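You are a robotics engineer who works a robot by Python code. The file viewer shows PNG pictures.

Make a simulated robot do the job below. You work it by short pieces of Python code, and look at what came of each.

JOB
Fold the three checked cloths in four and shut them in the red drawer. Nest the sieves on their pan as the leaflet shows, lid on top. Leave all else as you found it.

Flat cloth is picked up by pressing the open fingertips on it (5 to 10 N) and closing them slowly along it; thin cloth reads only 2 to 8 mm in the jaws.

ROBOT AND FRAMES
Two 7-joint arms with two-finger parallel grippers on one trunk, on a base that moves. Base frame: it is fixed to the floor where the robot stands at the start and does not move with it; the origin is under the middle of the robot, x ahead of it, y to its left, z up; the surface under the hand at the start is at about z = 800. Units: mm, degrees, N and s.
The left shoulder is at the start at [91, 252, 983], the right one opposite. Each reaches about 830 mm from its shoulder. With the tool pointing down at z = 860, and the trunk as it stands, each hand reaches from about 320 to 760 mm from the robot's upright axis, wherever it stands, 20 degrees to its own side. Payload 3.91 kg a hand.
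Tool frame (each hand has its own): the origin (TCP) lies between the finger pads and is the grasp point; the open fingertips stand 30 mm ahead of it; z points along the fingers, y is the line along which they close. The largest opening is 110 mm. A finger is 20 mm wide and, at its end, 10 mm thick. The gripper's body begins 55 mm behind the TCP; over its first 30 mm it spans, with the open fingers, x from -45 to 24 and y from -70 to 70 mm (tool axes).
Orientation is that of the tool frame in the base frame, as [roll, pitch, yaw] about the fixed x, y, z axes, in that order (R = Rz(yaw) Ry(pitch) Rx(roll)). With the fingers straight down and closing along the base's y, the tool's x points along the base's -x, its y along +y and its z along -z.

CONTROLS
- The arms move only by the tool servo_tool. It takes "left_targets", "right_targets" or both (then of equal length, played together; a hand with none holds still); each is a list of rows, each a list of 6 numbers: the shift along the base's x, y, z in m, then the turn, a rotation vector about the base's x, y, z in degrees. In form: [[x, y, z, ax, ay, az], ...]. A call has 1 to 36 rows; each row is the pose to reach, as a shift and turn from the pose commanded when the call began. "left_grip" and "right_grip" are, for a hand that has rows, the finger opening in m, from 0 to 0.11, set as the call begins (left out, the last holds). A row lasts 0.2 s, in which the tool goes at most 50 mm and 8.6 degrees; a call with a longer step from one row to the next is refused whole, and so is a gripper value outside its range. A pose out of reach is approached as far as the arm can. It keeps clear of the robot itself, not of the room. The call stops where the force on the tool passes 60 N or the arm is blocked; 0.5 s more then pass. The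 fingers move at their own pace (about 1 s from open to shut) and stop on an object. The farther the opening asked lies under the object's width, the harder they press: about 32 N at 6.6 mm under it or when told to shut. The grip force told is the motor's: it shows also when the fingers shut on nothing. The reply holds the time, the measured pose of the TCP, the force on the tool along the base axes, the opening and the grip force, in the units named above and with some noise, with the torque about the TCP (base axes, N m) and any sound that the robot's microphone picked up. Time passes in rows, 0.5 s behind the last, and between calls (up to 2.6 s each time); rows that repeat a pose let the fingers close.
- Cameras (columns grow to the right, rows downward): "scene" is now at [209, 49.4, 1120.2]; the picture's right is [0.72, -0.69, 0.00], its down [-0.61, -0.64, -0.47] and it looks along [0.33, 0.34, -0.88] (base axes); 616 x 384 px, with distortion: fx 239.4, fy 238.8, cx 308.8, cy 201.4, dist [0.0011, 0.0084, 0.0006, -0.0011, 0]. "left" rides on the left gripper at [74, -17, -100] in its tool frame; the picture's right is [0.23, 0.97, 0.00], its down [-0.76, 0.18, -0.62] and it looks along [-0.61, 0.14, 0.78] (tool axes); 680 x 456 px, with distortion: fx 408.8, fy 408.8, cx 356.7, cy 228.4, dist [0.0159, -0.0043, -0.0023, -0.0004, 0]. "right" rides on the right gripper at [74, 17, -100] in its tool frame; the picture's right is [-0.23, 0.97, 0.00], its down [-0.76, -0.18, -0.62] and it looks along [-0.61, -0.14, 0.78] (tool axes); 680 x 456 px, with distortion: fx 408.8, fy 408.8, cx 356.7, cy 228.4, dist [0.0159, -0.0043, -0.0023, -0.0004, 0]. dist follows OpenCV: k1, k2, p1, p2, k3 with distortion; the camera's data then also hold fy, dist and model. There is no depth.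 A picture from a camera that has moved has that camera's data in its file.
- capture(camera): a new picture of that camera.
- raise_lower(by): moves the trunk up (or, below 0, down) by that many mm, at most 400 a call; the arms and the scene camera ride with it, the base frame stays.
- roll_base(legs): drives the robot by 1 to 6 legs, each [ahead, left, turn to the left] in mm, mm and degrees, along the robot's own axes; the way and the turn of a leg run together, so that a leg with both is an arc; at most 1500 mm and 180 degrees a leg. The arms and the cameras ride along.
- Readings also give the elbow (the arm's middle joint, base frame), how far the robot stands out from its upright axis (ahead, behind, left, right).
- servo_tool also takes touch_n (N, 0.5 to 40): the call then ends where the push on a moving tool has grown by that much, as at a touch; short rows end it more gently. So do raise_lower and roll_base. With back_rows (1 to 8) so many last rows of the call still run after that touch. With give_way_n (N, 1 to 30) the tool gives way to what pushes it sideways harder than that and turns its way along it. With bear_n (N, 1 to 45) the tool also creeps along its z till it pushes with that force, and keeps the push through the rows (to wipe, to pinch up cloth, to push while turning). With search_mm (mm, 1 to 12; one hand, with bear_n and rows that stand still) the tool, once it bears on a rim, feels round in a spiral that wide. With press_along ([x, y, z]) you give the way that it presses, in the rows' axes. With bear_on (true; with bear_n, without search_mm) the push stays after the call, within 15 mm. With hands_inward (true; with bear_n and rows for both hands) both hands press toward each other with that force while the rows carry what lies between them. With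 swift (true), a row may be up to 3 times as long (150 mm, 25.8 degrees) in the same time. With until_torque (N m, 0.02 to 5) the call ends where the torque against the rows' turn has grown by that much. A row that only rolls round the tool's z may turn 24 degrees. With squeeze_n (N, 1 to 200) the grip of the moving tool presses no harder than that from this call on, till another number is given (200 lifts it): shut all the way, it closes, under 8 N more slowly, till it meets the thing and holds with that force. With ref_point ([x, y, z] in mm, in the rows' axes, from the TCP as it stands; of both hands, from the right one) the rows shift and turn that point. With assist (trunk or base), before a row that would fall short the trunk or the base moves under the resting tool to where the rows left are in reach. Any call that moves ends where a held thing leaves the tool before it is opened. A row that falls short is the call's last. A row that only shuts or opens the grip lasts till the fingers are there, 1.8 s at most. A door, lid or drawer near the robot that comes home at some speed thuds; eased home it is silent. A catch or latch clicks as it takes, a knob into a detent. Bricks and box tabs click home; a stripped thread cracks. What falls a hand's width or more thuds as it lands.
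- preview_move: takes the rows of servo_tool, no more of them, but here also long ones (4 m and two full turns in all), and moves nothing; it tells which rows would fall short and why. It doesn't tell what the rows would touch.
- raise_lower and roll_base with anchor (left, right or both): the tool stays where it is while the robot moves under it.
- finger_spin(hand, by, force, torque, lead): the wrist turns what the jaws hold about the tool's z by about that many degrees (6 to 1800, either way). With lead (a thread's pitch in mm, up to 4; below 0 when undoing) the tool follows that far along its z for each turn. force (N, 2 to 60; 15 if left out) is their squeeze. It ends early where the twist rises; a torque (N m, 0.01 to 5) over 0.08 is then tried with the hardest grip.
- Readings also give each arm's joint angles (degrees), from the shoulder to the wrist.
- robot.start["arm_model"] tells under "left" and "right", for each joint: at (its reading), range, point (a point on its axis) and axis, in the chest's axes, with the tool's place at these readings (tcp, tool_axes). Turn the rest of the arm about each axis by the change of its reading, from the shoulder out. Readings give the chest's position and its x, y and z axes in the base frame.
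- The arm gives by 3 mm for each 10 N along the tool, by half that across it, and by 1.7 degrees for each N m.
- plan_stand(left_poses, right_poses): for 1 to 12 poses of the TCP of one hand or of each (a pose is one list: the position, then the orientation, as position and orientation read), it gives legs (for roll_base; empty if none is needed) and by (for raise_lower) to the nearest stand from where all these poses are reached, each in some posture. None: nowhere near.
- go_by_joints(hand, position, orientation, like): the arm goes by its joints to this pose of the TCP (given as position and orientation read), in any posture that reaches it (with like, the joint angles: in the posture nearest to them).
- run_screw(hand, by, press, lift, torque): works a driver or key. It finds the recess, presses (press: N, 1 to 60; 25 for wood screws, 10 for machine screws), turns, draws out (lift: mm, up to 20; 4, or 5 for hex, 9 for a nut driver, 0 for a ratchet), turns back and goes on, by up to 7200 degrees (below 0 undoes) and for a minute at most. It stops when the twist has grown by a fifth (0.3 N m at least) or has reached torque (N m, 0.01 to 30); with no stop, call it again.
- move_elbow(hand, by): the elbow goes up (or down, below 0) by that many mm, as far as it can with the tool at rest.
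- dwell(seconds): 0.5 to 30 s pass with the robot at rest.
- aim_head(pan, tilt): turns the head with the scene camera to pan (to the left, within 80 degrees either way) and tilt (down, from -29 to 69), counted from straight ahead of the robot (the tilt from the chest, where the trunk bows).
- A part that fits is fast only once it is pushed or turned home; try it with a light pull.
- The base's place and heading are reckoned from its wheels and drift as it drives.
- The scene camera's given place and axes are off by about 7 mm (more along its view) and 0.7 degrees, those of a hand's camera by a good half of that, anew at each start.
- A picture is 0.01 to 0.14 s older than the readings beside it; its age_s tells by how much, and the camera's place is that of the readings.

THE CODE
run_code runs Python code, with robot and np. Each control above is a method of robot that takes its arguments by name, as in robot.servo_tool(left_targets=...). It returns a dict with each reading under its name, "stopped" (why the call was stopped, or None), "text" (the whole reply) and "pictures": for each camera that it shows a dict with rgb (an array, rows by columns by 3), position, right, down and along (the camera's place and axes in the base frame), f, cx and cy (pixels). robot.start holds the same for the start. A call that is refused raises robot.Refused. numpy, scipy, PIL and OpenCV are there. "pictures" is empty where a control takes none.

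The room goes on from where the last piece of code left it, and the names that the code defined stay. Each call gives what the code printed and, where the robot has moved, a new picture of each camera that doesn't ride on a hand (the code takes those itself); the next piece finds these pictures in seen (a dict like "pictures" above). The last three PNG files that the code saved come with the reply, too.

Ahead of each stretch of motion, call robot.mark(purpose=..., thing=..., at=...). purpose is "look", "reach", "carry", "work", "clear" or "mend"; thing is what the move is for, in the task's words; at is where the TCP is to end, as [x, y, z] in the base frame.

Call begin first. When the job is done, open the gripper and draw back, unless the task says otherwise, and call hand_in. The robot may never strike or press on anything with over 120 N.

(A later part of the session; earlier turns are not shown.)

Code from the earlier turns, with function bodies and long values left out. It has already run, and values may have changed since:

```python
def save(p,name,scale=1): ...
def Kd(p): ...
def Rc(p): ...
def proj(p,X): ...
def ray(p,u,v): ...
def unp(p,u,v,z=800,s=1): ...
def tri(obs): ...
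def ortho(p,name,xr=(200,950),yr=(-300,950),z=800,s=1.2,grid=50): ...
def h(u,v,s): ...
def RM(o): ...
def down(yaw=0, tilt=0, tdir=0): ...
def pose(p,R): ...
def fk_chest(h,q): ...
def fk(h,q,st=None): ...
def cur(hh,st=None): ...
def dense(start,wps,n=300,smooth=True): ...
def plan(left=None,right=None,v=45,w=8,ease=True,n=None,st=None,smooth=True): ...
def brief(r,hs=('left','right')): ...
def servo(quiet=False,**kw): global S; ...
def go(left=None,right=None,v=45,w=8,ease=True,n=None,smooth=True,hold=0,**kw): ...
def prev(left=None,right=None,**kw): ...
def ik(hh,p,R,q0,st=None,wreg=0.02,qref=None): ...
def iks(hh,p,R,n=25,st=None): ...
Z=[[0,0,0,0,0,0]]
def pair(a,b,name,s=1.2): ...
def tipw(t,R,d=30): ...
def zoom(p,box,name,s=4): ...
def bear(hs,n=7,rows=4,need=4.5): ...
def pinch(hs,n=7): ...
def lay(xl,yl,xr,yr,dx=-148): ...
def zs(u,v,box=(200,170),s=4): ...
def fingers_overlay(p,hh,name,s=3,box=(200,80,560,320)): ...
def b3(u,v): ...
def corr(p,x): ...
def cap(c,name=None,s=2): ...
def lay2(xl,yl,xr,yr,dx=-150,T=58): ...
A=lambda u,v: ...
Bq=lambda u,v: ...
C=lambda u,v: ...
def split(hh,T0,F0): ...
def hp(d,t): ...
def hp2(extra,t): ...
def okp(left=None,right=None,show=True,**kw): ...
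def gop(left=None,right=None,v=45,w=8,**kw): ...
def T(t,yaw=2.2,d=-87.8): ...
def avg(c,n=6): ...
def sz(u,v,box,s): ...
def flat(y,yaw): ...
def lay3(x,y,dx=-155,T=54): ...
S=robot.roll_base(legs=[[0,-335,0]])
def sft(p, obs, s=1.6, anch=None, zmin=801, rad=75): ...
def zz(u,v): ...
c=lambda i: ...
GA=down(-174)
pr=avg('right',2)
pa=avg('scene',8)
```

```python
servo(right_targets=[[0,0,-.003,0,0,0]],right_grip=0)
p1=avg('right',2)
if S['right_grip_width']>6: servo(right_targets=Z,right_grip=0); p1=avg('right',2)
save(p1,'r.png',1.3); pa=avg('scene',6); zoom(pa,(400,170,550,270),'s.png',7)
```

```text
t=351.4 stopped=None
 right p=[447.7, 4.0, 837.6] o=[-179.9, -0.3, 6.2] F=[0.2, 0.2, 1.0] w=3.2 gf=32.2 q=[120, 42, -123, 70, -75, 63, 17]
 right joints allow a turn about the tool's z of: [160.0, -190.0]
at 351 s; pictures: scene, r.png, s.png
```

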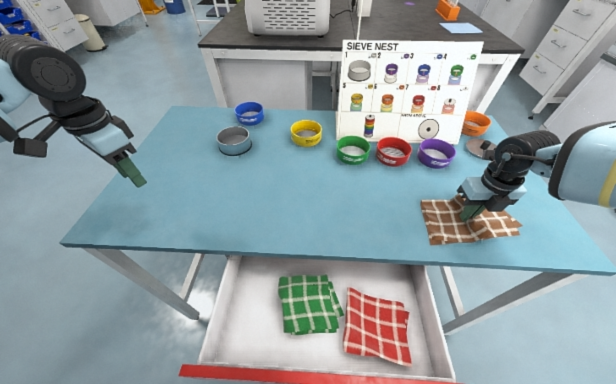

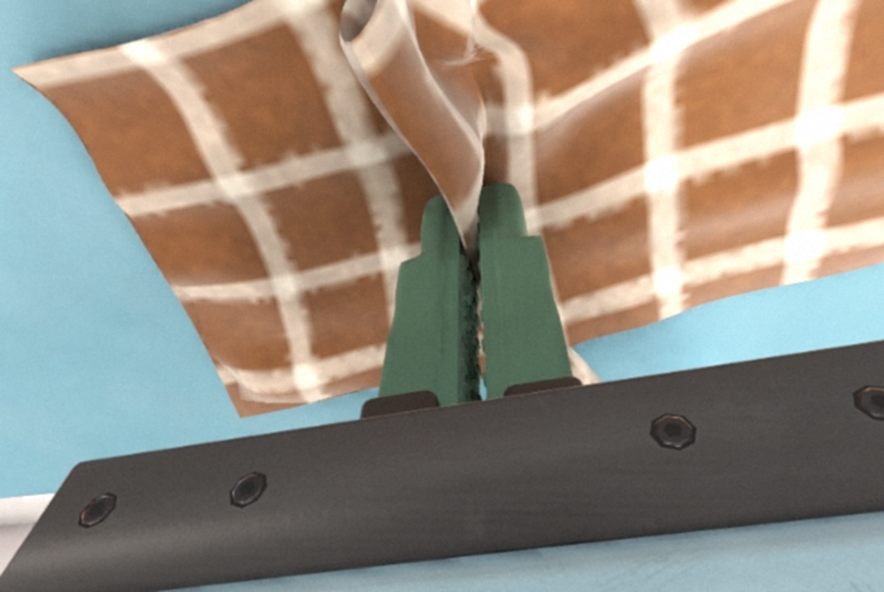

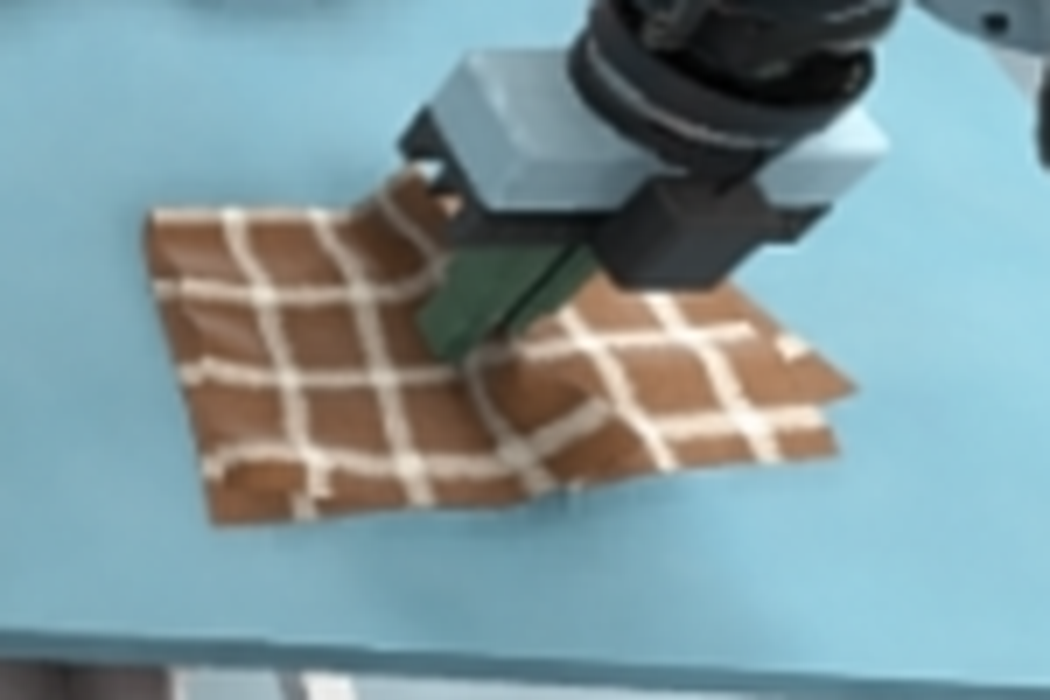

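```python
robot.mark(purpose='work',thing='brown checked cloth (second fold)',at=[440,10,965])
gop(right=[([447,4,895],GA)],v=25)
p1=avg('right',2); save(p1,'r.png',1.3); pa=avg('scene',8); zoom(pa,(400,150,550,270),'s.png',7)
```

```text
t=352.6 stopped=None
 right p=[447.7, 4.0, 894.8] o=[179.6, 0.1, 5.6] F=[0.0, 0.1, 0.2] w=3.2 gf=31.9 q=[126, 44, -122, 73, -75, 70, 19]
 right joints allow a turn about the tool's z of: [160.0, -190.0]
at 353 s; pictures: scene, r.png, s.png
```

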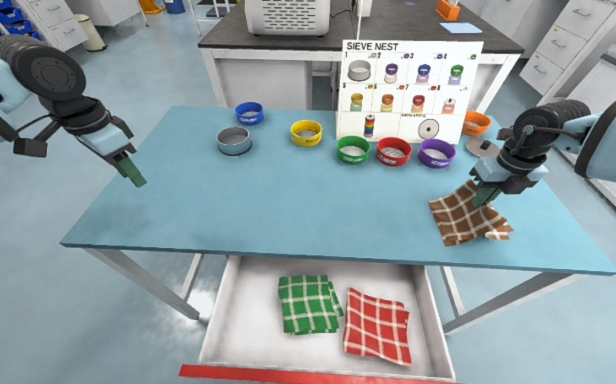

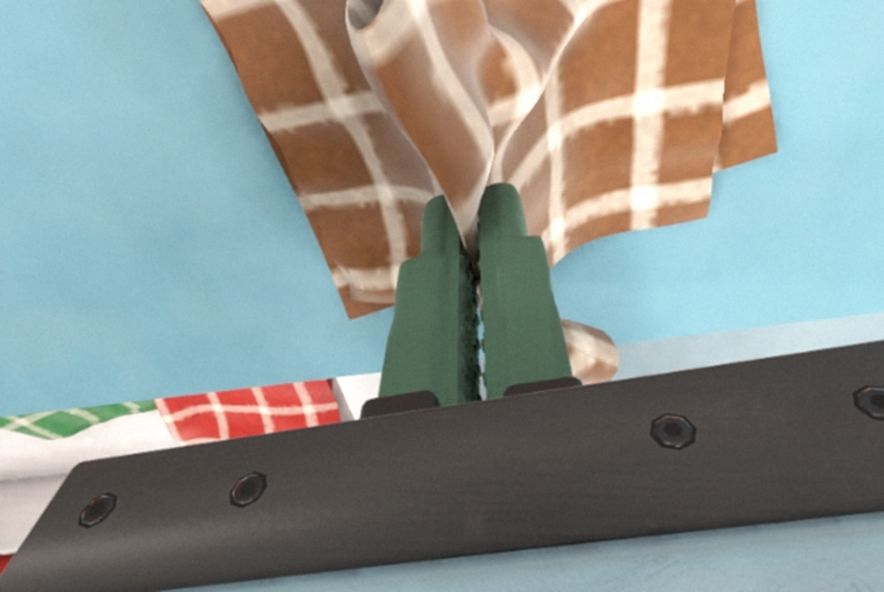

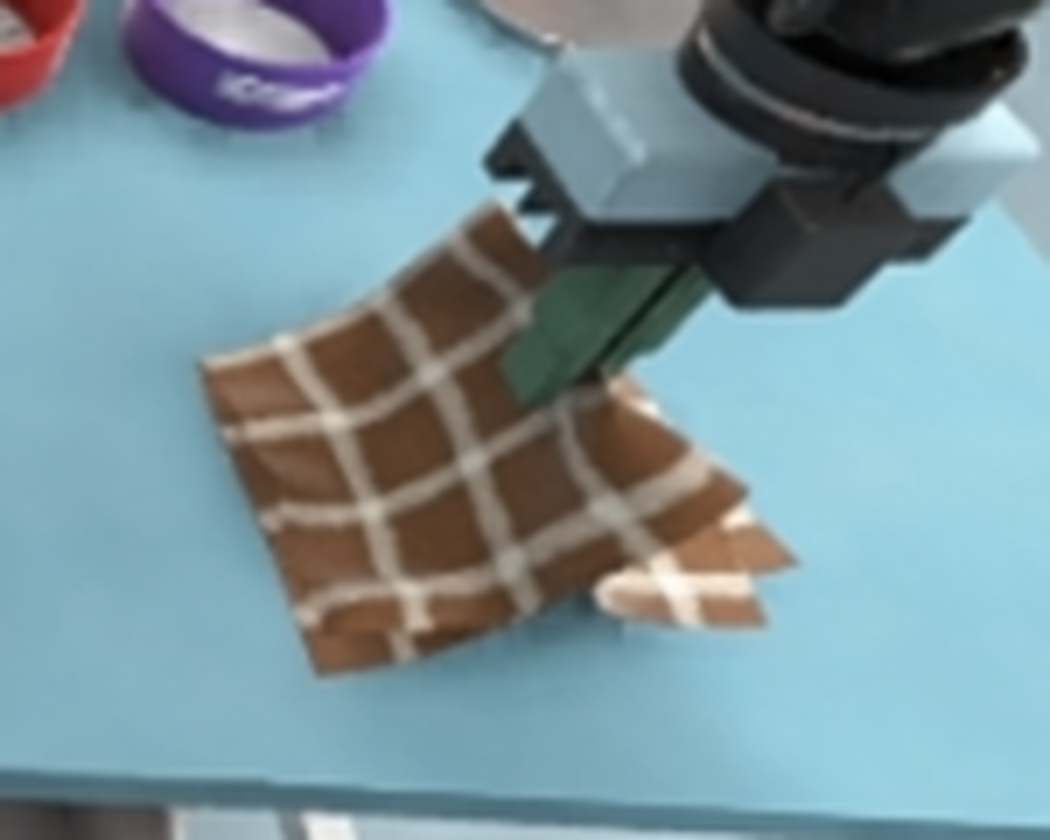

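```python
robot.mark(purpose='carry',thing='brown checked cloth (into the red drawer)',at=[181,585,862])
def TR(t): return down(-177.8,t,92.2)
R=[([440,10,965],GA),tipw([330,190,955],TR(0)),tipw([205,440,930],TR(5)),tipw([181,575,885],TR(12)),tipw([180,590,835],TR(14))]
gop(right=R,v=38)
pr=avg('right',2); save(pr,'r.png',1.3); pa=avg('scene',6); zoom(pa,(150,230,330,384),'s.png',6)
```

```text
t=358.5 stopped=None
 right p=[179.6, 583.0, 863.9] o=[-166.0, 0.2, 2.5] F=[0.3, 0.0, 0.6] w=3.2 gf=31.8 q=[102, -14, -97, 88, -105, 72, 101]
 right joints allow a turn about the tool's z of: [80.0, -270.0]
at 359 s; pictures: scene, r.png, s.png
```

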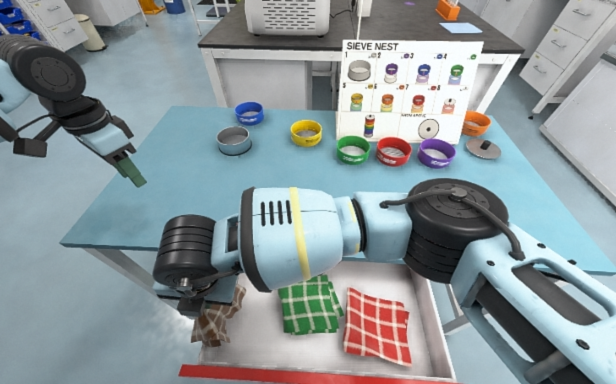

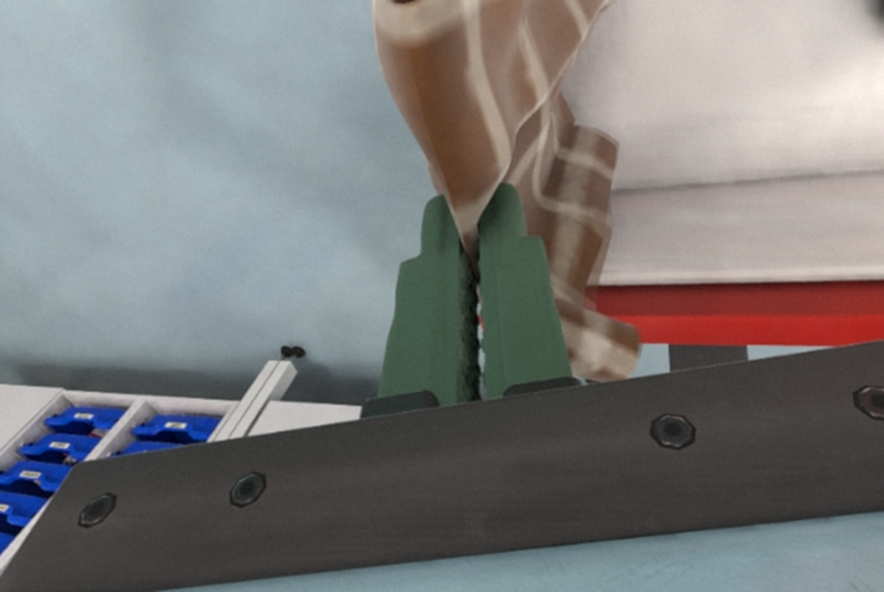

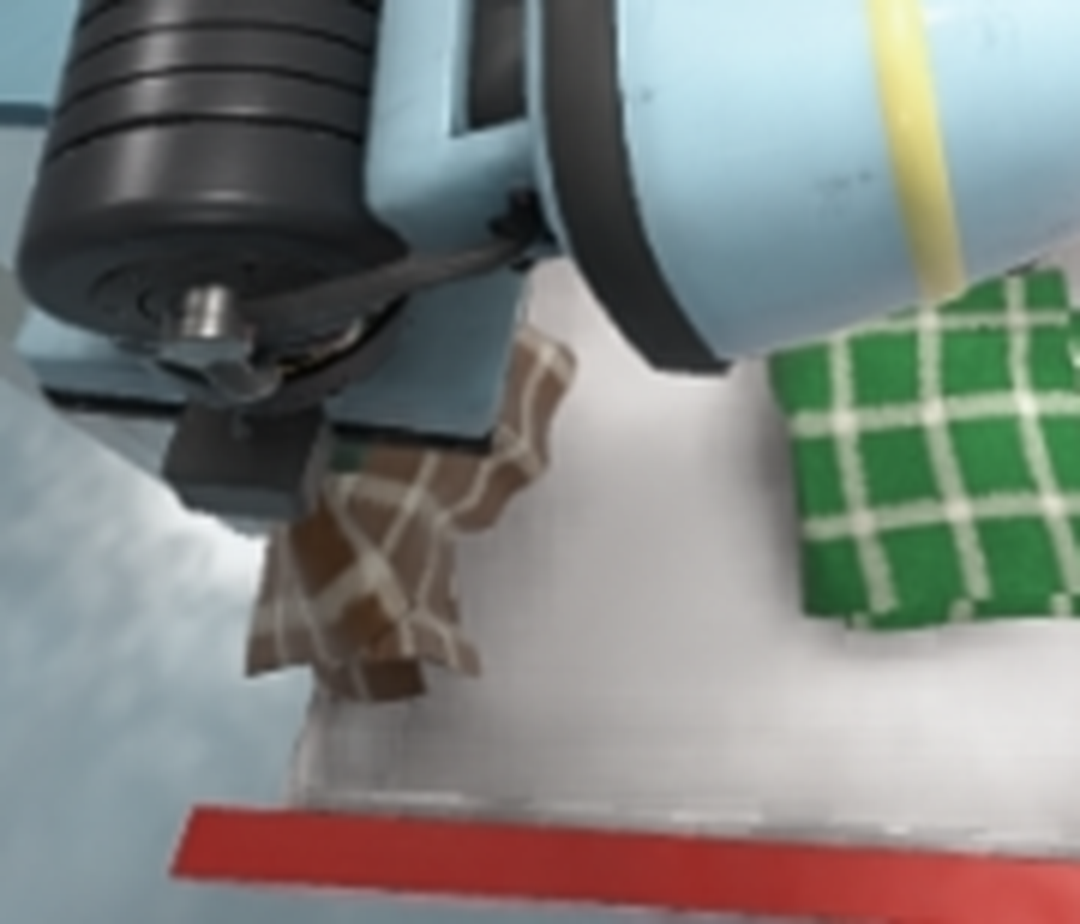

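```python
robot.mark(purpose='work',thing='brown checked cloth (second fold)',at=[181,461,725])
R=[tipw([180,622,882],TR(22)),tipw([180,676,868],TR(30)),tipw([180,672,825],TR(32)),tipw([180,612,783],TR(36)),tipw([180,548,744],TR(42)),tipw([181,482,704],TR(45))]
gop(right=R,v=24,w=6)
pr=avg('right',2); save(pr,'r.png',1.3); pa=avg('scene',6); ortho(pa,'o.png',(70,350),(380,660),685,3.5)
```

```text
right hand would fall short: row 5 (row 5: the arm would meet the robot's body; short by 7.0 mm and 1.0 degrees; another posture of the arm reaches the last pose; with assist the robot looks for a place from which the rows are in reach)
Traceback (most recent call last):
  File "code140", line 3, in <module>
    gop(right=R,v=24,w=6)
    ~~~^^^^^^^^^^^^^^^^^^
  File "code70", line 8, in gop
    raise RuntimeError('path not clear')
RuntimeError: path not clear
at 359 s; pictures: scene
```

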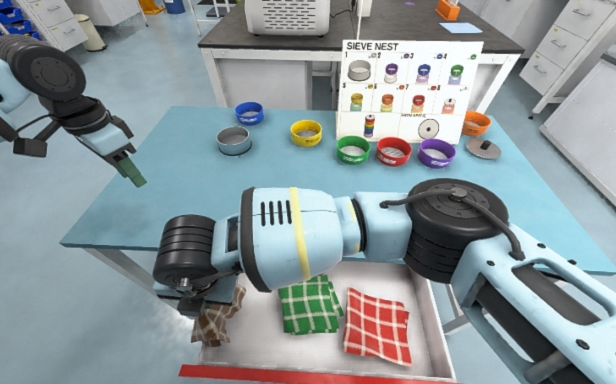

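```python
R=[tipw([186,620,882],TR(27)),tipw([192,672,868],TR(37)),tipw([190,668,825],TR(38)),tipw([184,612,783],TR(40)),tipw([181,548,744],TR(43)),tipw([181,482,704],TR(45))]
gop(right=R,v=24,w=6)
pr=avg('right',2); save(pr,'r.png',1.3); pa=avg('scene',6); ortho(pa,'o.png',(70,350),(380,660),685,3.5)
```

```text
t=363.3 stopped=None
 right p=[182.4, 460.6, 725.0] o=[-134.9, -0.1, 1.8] F=[1.1, 0.0, 1.5] w=3.2 gf=31.7 q=[81, 20, -105, 102, -130, 29, 91]
 right joints allow a turn about the tool's z of: [140.0, -310.0]
at 363 s; pictures: scene, r.png, o.png
```

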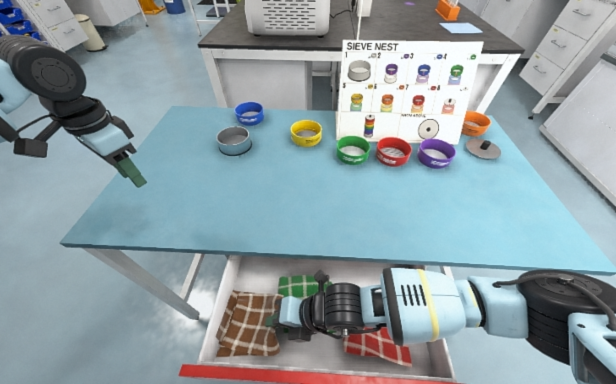

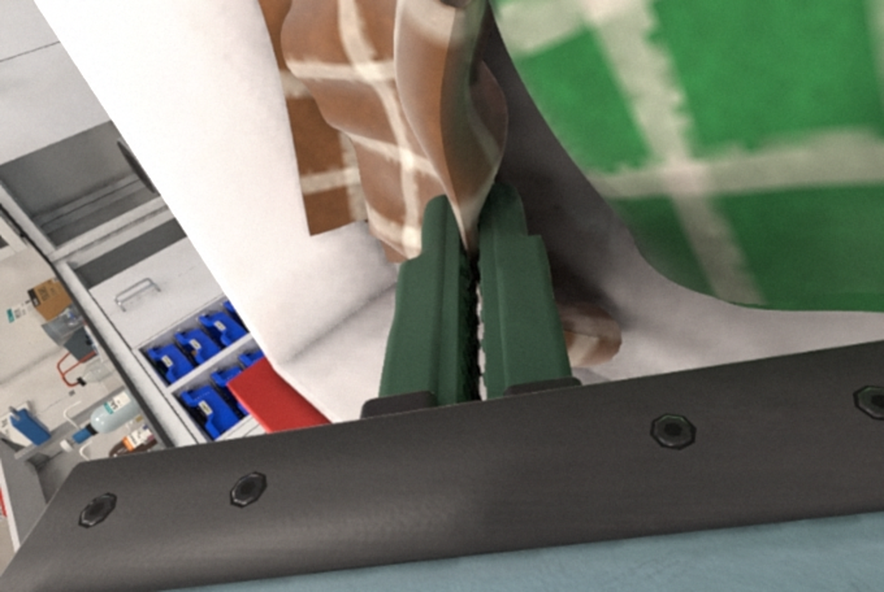

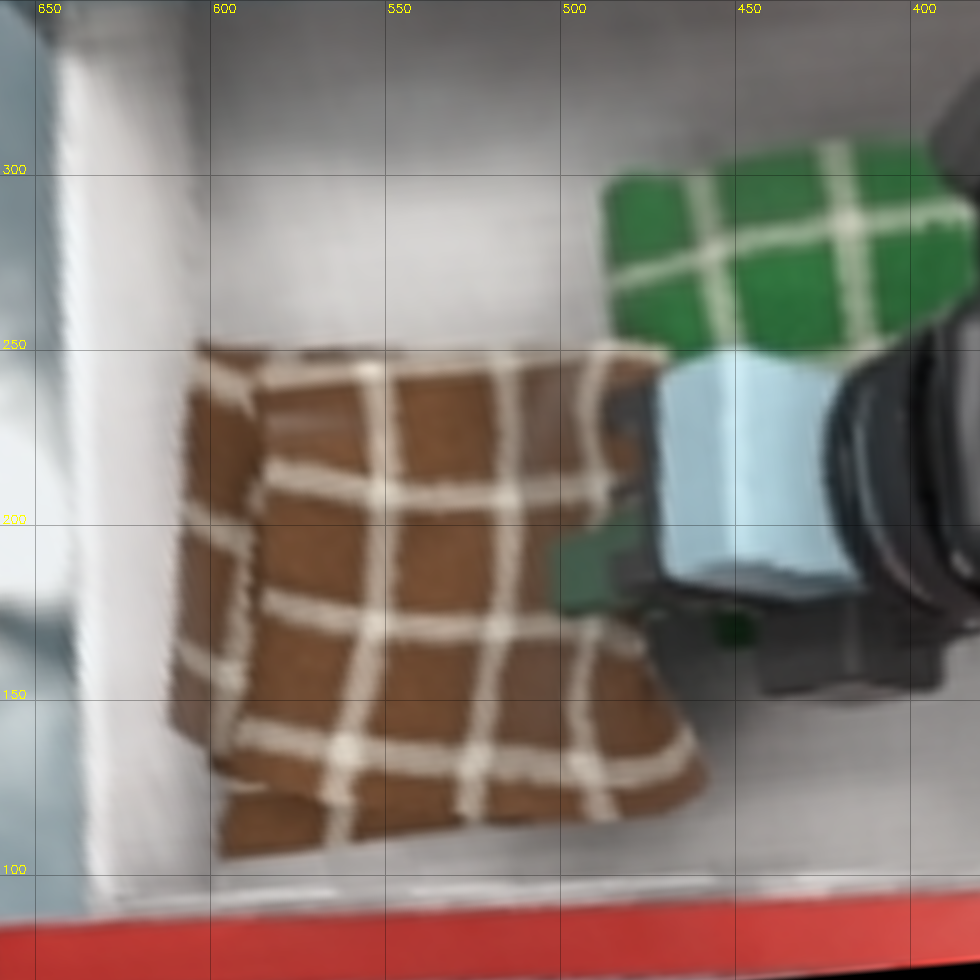

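```python
go(right=[tipw([182,459,706],TR(45))],n=3,quiet=True)
robot.mark(purpose='clear',thing='brown checked cloth',at=[260,100,930])
go(right=[tipw([182,458,707],TR(45)),tipw([182,442,714],TR(45)),tipw([182,418,738],TR(42))],n=7,right_grip=.022,quiet=True)
gop(right=[tipw([184,385,800],TR(30)),([215,250,905],down(-165,12,92)),([260,110,930],down(-150))],right_grip=.04,quiet=True)
pa=avg('scene',10); ortho(pa,'o.png',(80,350),(100,640),685,2.6); zoom(pa,(190,245,470,384),'s.png',5)
```

```text
at 369 s; pictures: scene, o.png, s.png
```

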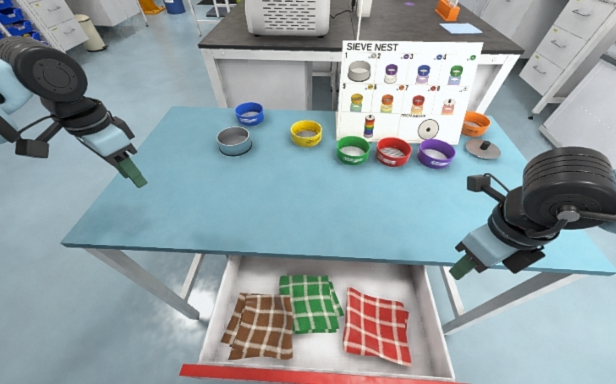

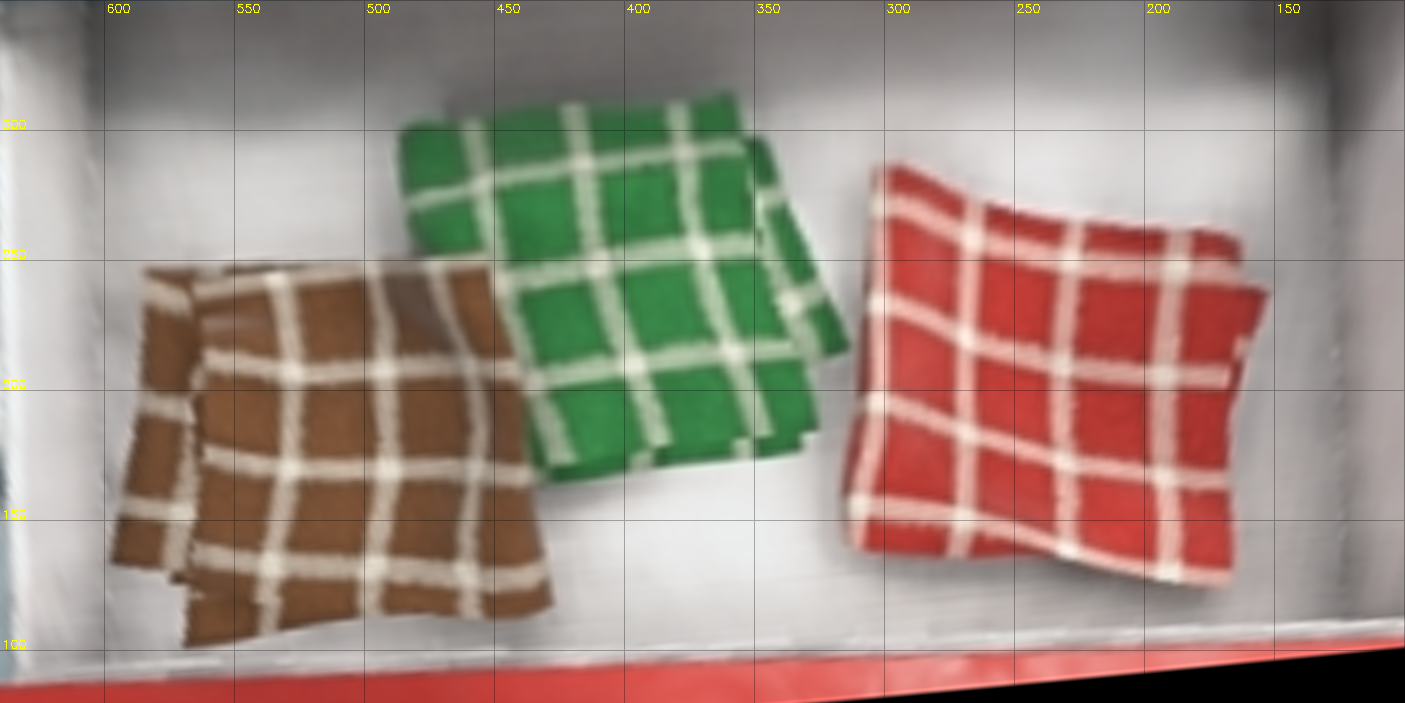

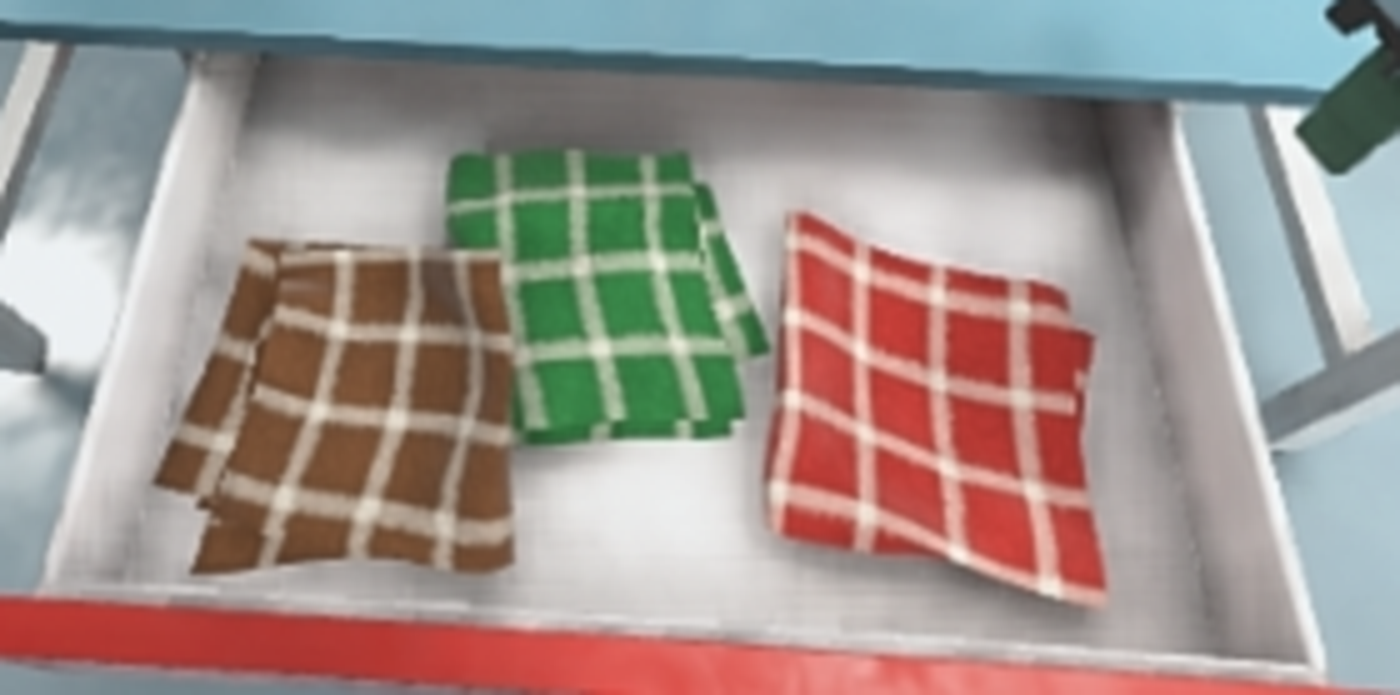

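```python
robot.mark(purpose='reach',thing='red drawer',at=[56,400,785])
gop(left=[([270,680,950],down(-42)),([170,540,890],down(-45))],left_grip=.04,quiet=True)
pl=avg('left',4); save(pl,'l.png',2); pa=avg('scene',8); zoom(pa,(190,245,470,384),'s.png',5)
```

```text
at 371 s; pictures: scene, l.png, s.png
```

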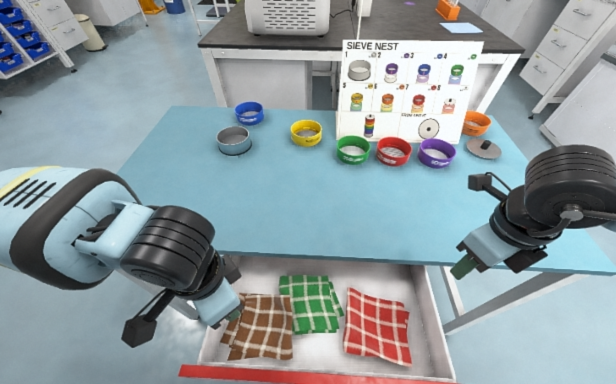

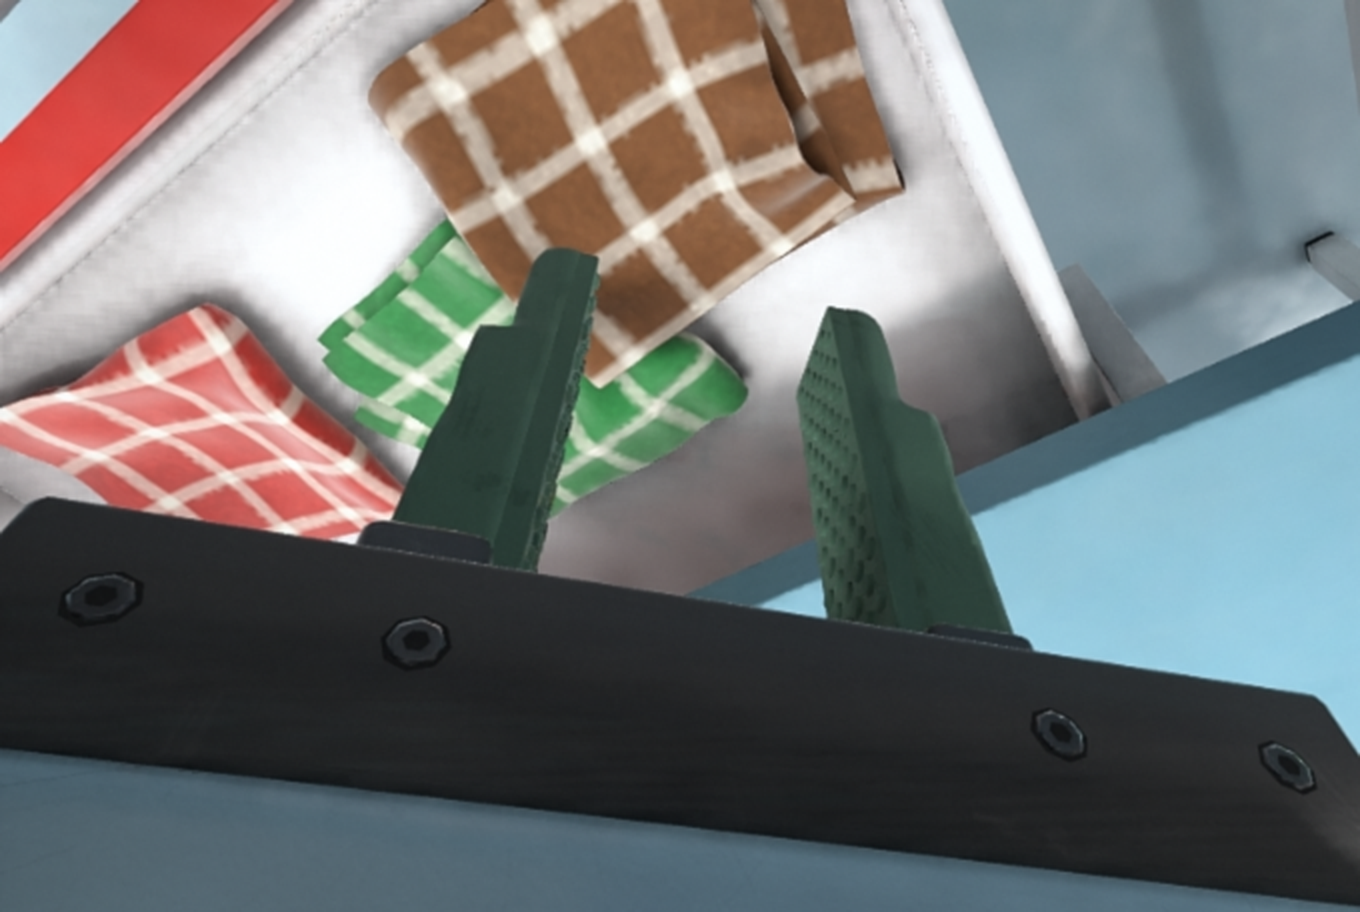

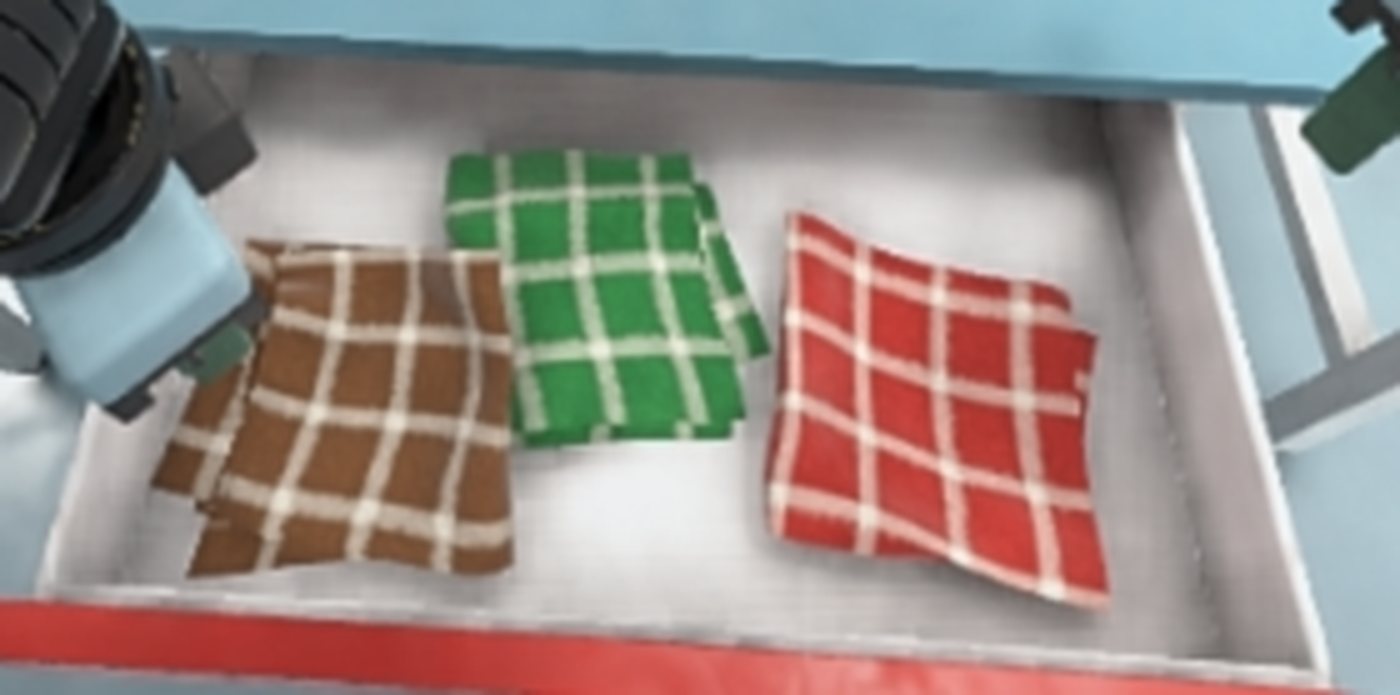

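```python
bx=(190,245)
M_={'brown corner on green':((600,385),(499,255)),'brown x1':((700,303),(415,256)),'brown mid':((593,143),(398,420)),'brown near fold':((450,92),(444,531)),'brown low corner':((902,188),(246,241)),'brown 2':((783,248),(343,257)),
'green x':((655,402),(503,196)),'green corner':((745,392),(450,158)),'green x2':((598,455),(578,192)),'green x3':((417,380),(681,347)),'red x':((148,376),(866,518)),'red x2':((218,412),(866,433)),'red x3':((222,343),(783,494)),'red x4':((348,467),(792,317))}
for k,(a,b) in M_.items():
    X,e=tri([(pl,*h(*a,2)),(pa,*sz(*b,bx,5))]); print(k,X.round(),round(e[0],1))
```

```text
brown corner on green [237. 448. 724.] 0.5
brown x1 [240. 493. 698.] 1.5
brown mid [170. 490. 682.] 0.3
brown near fold [128. 460. 687.] 0.9
brown low corner [240. 580. 697.] 1.5
brown 2 [240. 531. 691.] 0.7
green x [271. 452. 701.] 3.7
green corner [294. 485. 690.] 3.5
green x2 [279. 414. 702.] 1.5
green x3 [214. 357. 678.] 1.6
red x [147. 272. 694.] 1.0
red x2 [181. 268. 681.] 4.1
red x3 [154. 308. 689.] 1.1
red x4 [229. 303. 691.] 2.1
at 371 s; pictures: none, as the robot has not moved
```

```python
for u,v in [(150,0),(0,148),(290,0),(0,265)]: print(unp(pl,u,v,778,2).round(1))
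for u,v in [(0,650),(600,685),(0,600),(1300,668)]: print(unp(pa,*sz(u,v,bx,5),778).round(1))
def F(t): return down(2.2,t,2.2)
app=[([95,470,880],down(-15,-2,2)),tipw([52,412,815],F(0)),tipw([50,408,758],F(4))]
push=[tipw([120,411,755],F(18)),tipw([210,414,752],F(33)),tipw([280,417,750],F(42))]
prev(left=app+push,v=35)
```

```text
[ 72.4 451.8 778. ]
[ 73.2 390.1 778. ]
[ 88.8 478.8 778. ]
[ 91.  358.4 778. ]
[ 65.  602.6 778. ]
[ 73.4 384.9 778. ]
[ 79.4 608.9 778. ]
[101.9 134.2 778. ]
16 rows: every row is in reach
at 371 s; pictures: scene
```

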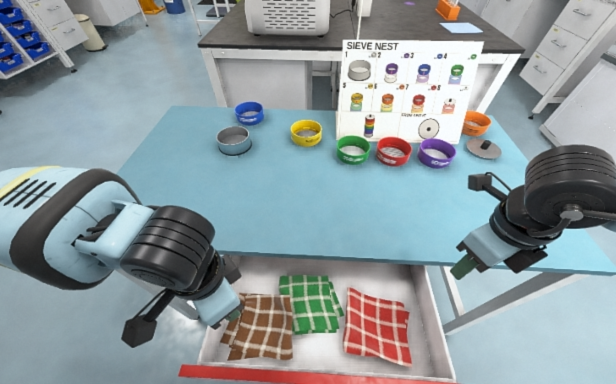

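```python
gop(left=app,v=35,left_grip=.03,quiet=True)
robot.mark(purpose='work',thing='red drawer (shut it)',at=[288,417,772])
gop(left=[tipw([70,409,757],F(8))]+push,v=22,w=5)
pl=cap('left','l.png',1.2)
```

```text
t=376.2 stopped=None
 left p=[254.3, 414.3, 773.6] o=[-179.9, 41.7, -178.6] F=[-11.0, -2.5, 2.5] w=29.8 gf=0.1 q=[102, 10, -125, 117, 23, -88, 128]
 left joints allow a turn about the tool's z of: [320.0, -130.0]
at 376 s; pictures: scene, l.png
```

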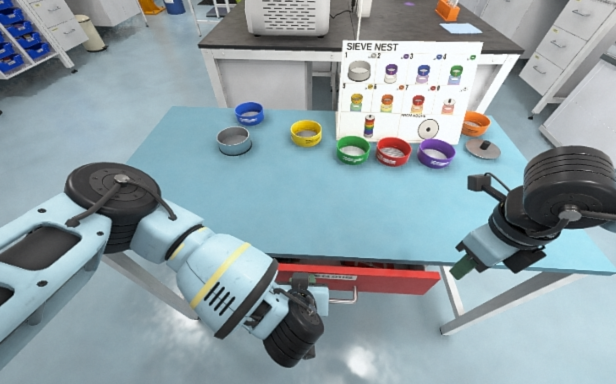

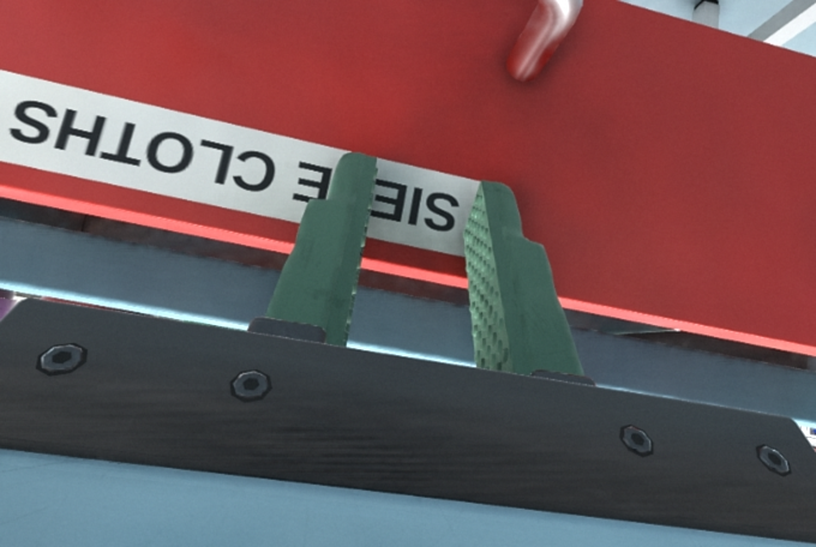

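```python
r=servo(left_targets=[[.005*i,.0002*i,0,0,0,0] for i in range(1,11)],touch_n=12)
pl=cap('left','l.png',1.2); p,R=cur('left'); print('tips',p+30*R.as_matrix()[:,2])
```

```text
t=378.6 stopped=stopped in row 9 (left hand): the force on the tool changed by as much as was asked; the commanded pose now lies on the row's line, as far along as the tool got
 left p=[287.1, 415.1, 773.1] o=[-179.8, 41.3, -178.5] F=[-6.1, -2.9, 1.9] w=29.8 gf=0.9 q=[103, 12, -124, 112, 25, -83, 124]
 left joints allow a turn about the tool's z of: [320.0, -130.0] | heard: thud | stopped in row 9 (left hand): the force on the tool changed by as much as was asked; the commanded pose now lies on the row's line, as far along as the tool got
tips [306.89588571 415.51361807 750.5622133 ]
at 379 s; pictures: scene, l.png
```

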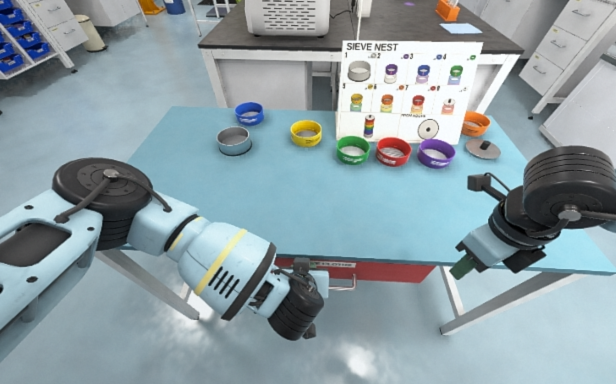

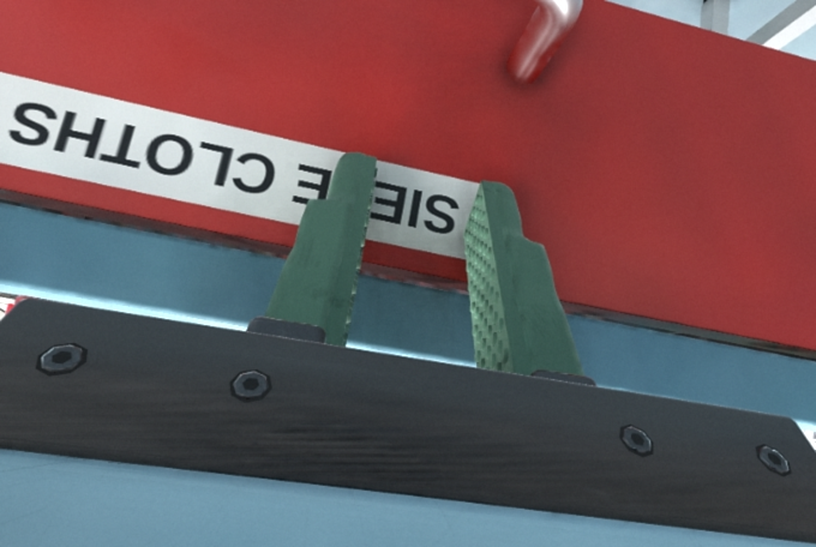

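```python
robot.mark(purpose='clear',thing='red drawer',at=[330,620,990])
gop(left=[tipw([280,416,760],F(42)),tipw([262,440,830],F(40)),tipw([350,620,965],F(42))],v=40,quiet=True)
print(S['text'])
pa=avg('scene',10); zoom(pa,(200,20,520,180),'s.png',5); zoom(pa,(200,230,480,330),'d.png',4)
```

```text
time_s: 381.3
left_position: [331.8, 621.5, 986.5]
left_orientation: [179.9, 42.9, -177.3]
left_force: [-0.6, -1.6, 1.0]
left_wrist_torque: [0.16, 0.06, 0.11]
left_grip_width: 29.6
left_gripper_force: 0.1
left_joint angles: [134.3, 58.0, -117.4, 137.0, 44.1, -72.1, 92.6]
left_elbow: [105.1, 896.9, 1205.0]
right_position: [260.2, 110.0, 930.9]
right_orientation: [-179.9, 0.2, 29.9]
right_force: [0.1, 0.2, 0.3]
right_wrist_torque: [-0.01, 0.02, 0.0]
right_grip_width: 40.1
right_gripper_force: 0.0
right_joint angles: [127.0, 59.9, -110.1, 125.3, -90.7, 78.7, 34.7]
right_elbow: [105.1, -149.1, 1182.0]
left joints allow a turn about the tool's z of: [280.0, -90.0]
trunk travel left (down, up): [-415.0, 99.0]
robot x, y, heading: [-144.4, 377.6, 0.2]
stands out: [510.0, 280.0, 590.0, 600.0]
chest position: [-104.2, 376.0, 1161.7]
chest axes: [[0.9048, 0.0028, -0.4259], [-0.003, 1.0, 0.0001], [0.4259, 0.0013, 0.9048]]
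head pan, tilt: [5.0, 49.9]
at 381 s; pictures: scene, s.png, d.png
```

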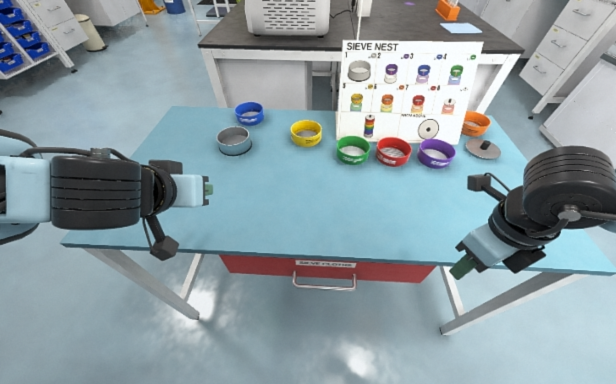

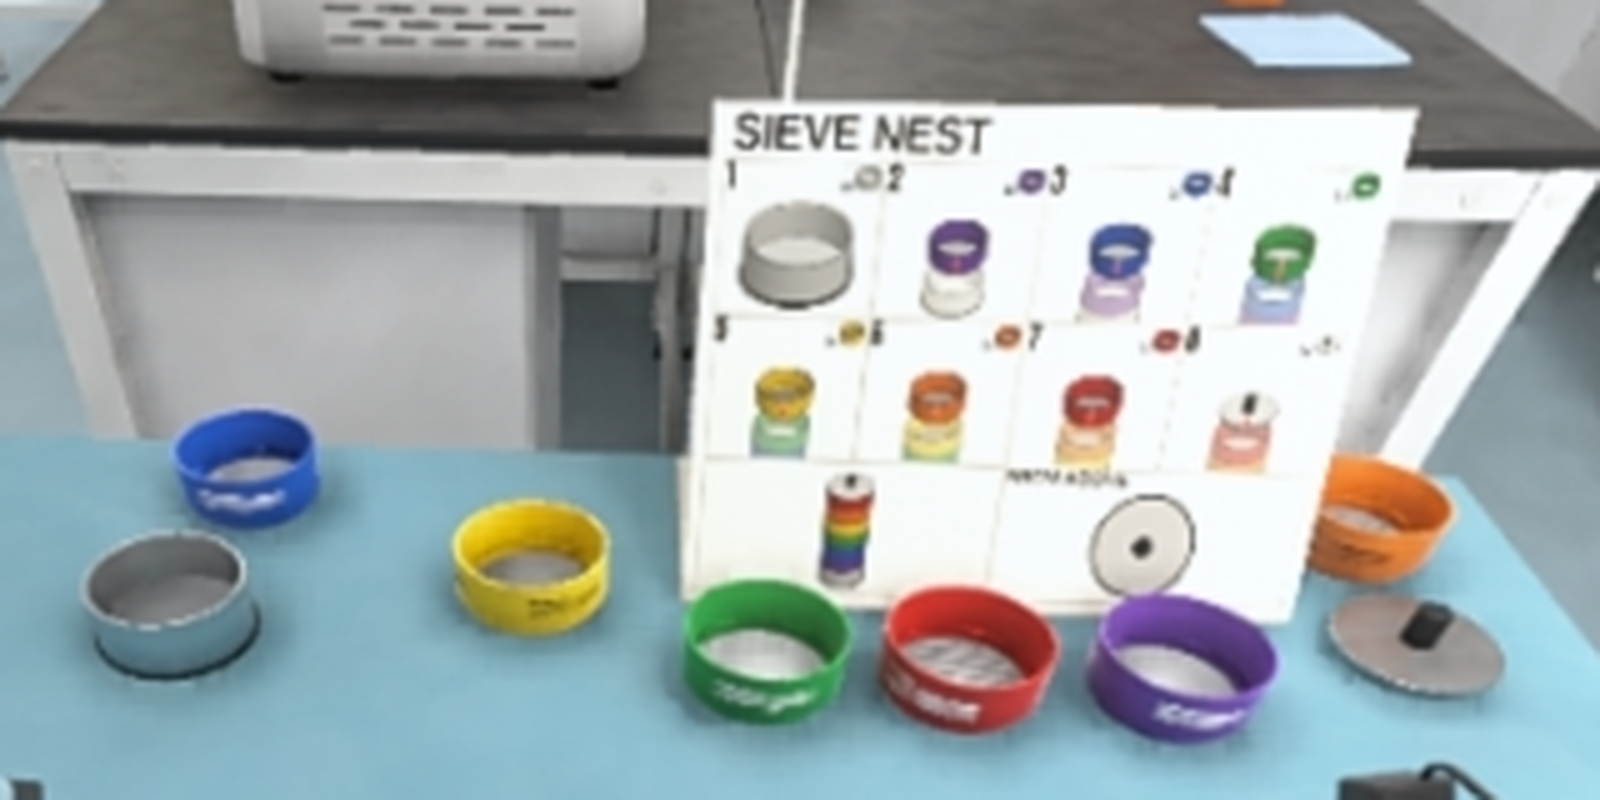

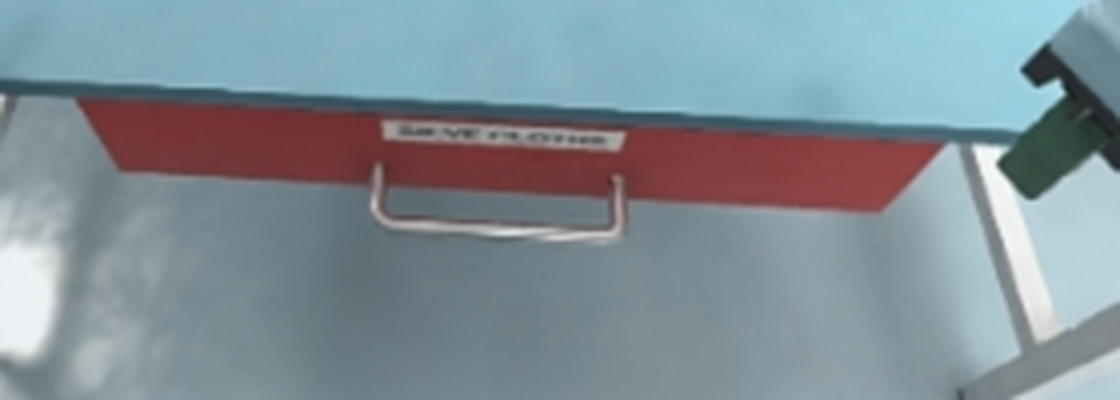

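```python
robot.mark(purpose='reach',thing='sieves and their pan',at=[470,232,930])
S=robot.roll_base(legs=[[212,122,0]]); brief(S); print([l for l in S['text'].split('\n') if l.startswith(('robot x','chest p'))])
pa=avg('scene',12); save(pa,'s.png',2.5); print(pa['position'])
```

```text
t=383.4 stopped=None
 left p=[533.0, 742.6, 986.4] o=[179.9, 42.9, -177.1] F=[-0.3, -1.6, 1.0] w=29.6 gf=0.2 q=[134, 58, -117, 137, 44, -72, 93]
 right p=[462.6, 231.5, 930.6] o=[-179.9, 0.2, 30.0] F=[0.2, 0.1, 0.2] w=40.1 gf=0.1 q=[127, 60, -110, 125, -91, 79, 35]
['robot x, y, heading: [57.8, 499.5, 0.3]', 'chest position: [98.2, 496.7, 1161.8]']
[ 245.2  504.7 1317.3]
at 383 s; pictures: scene, s.png
```

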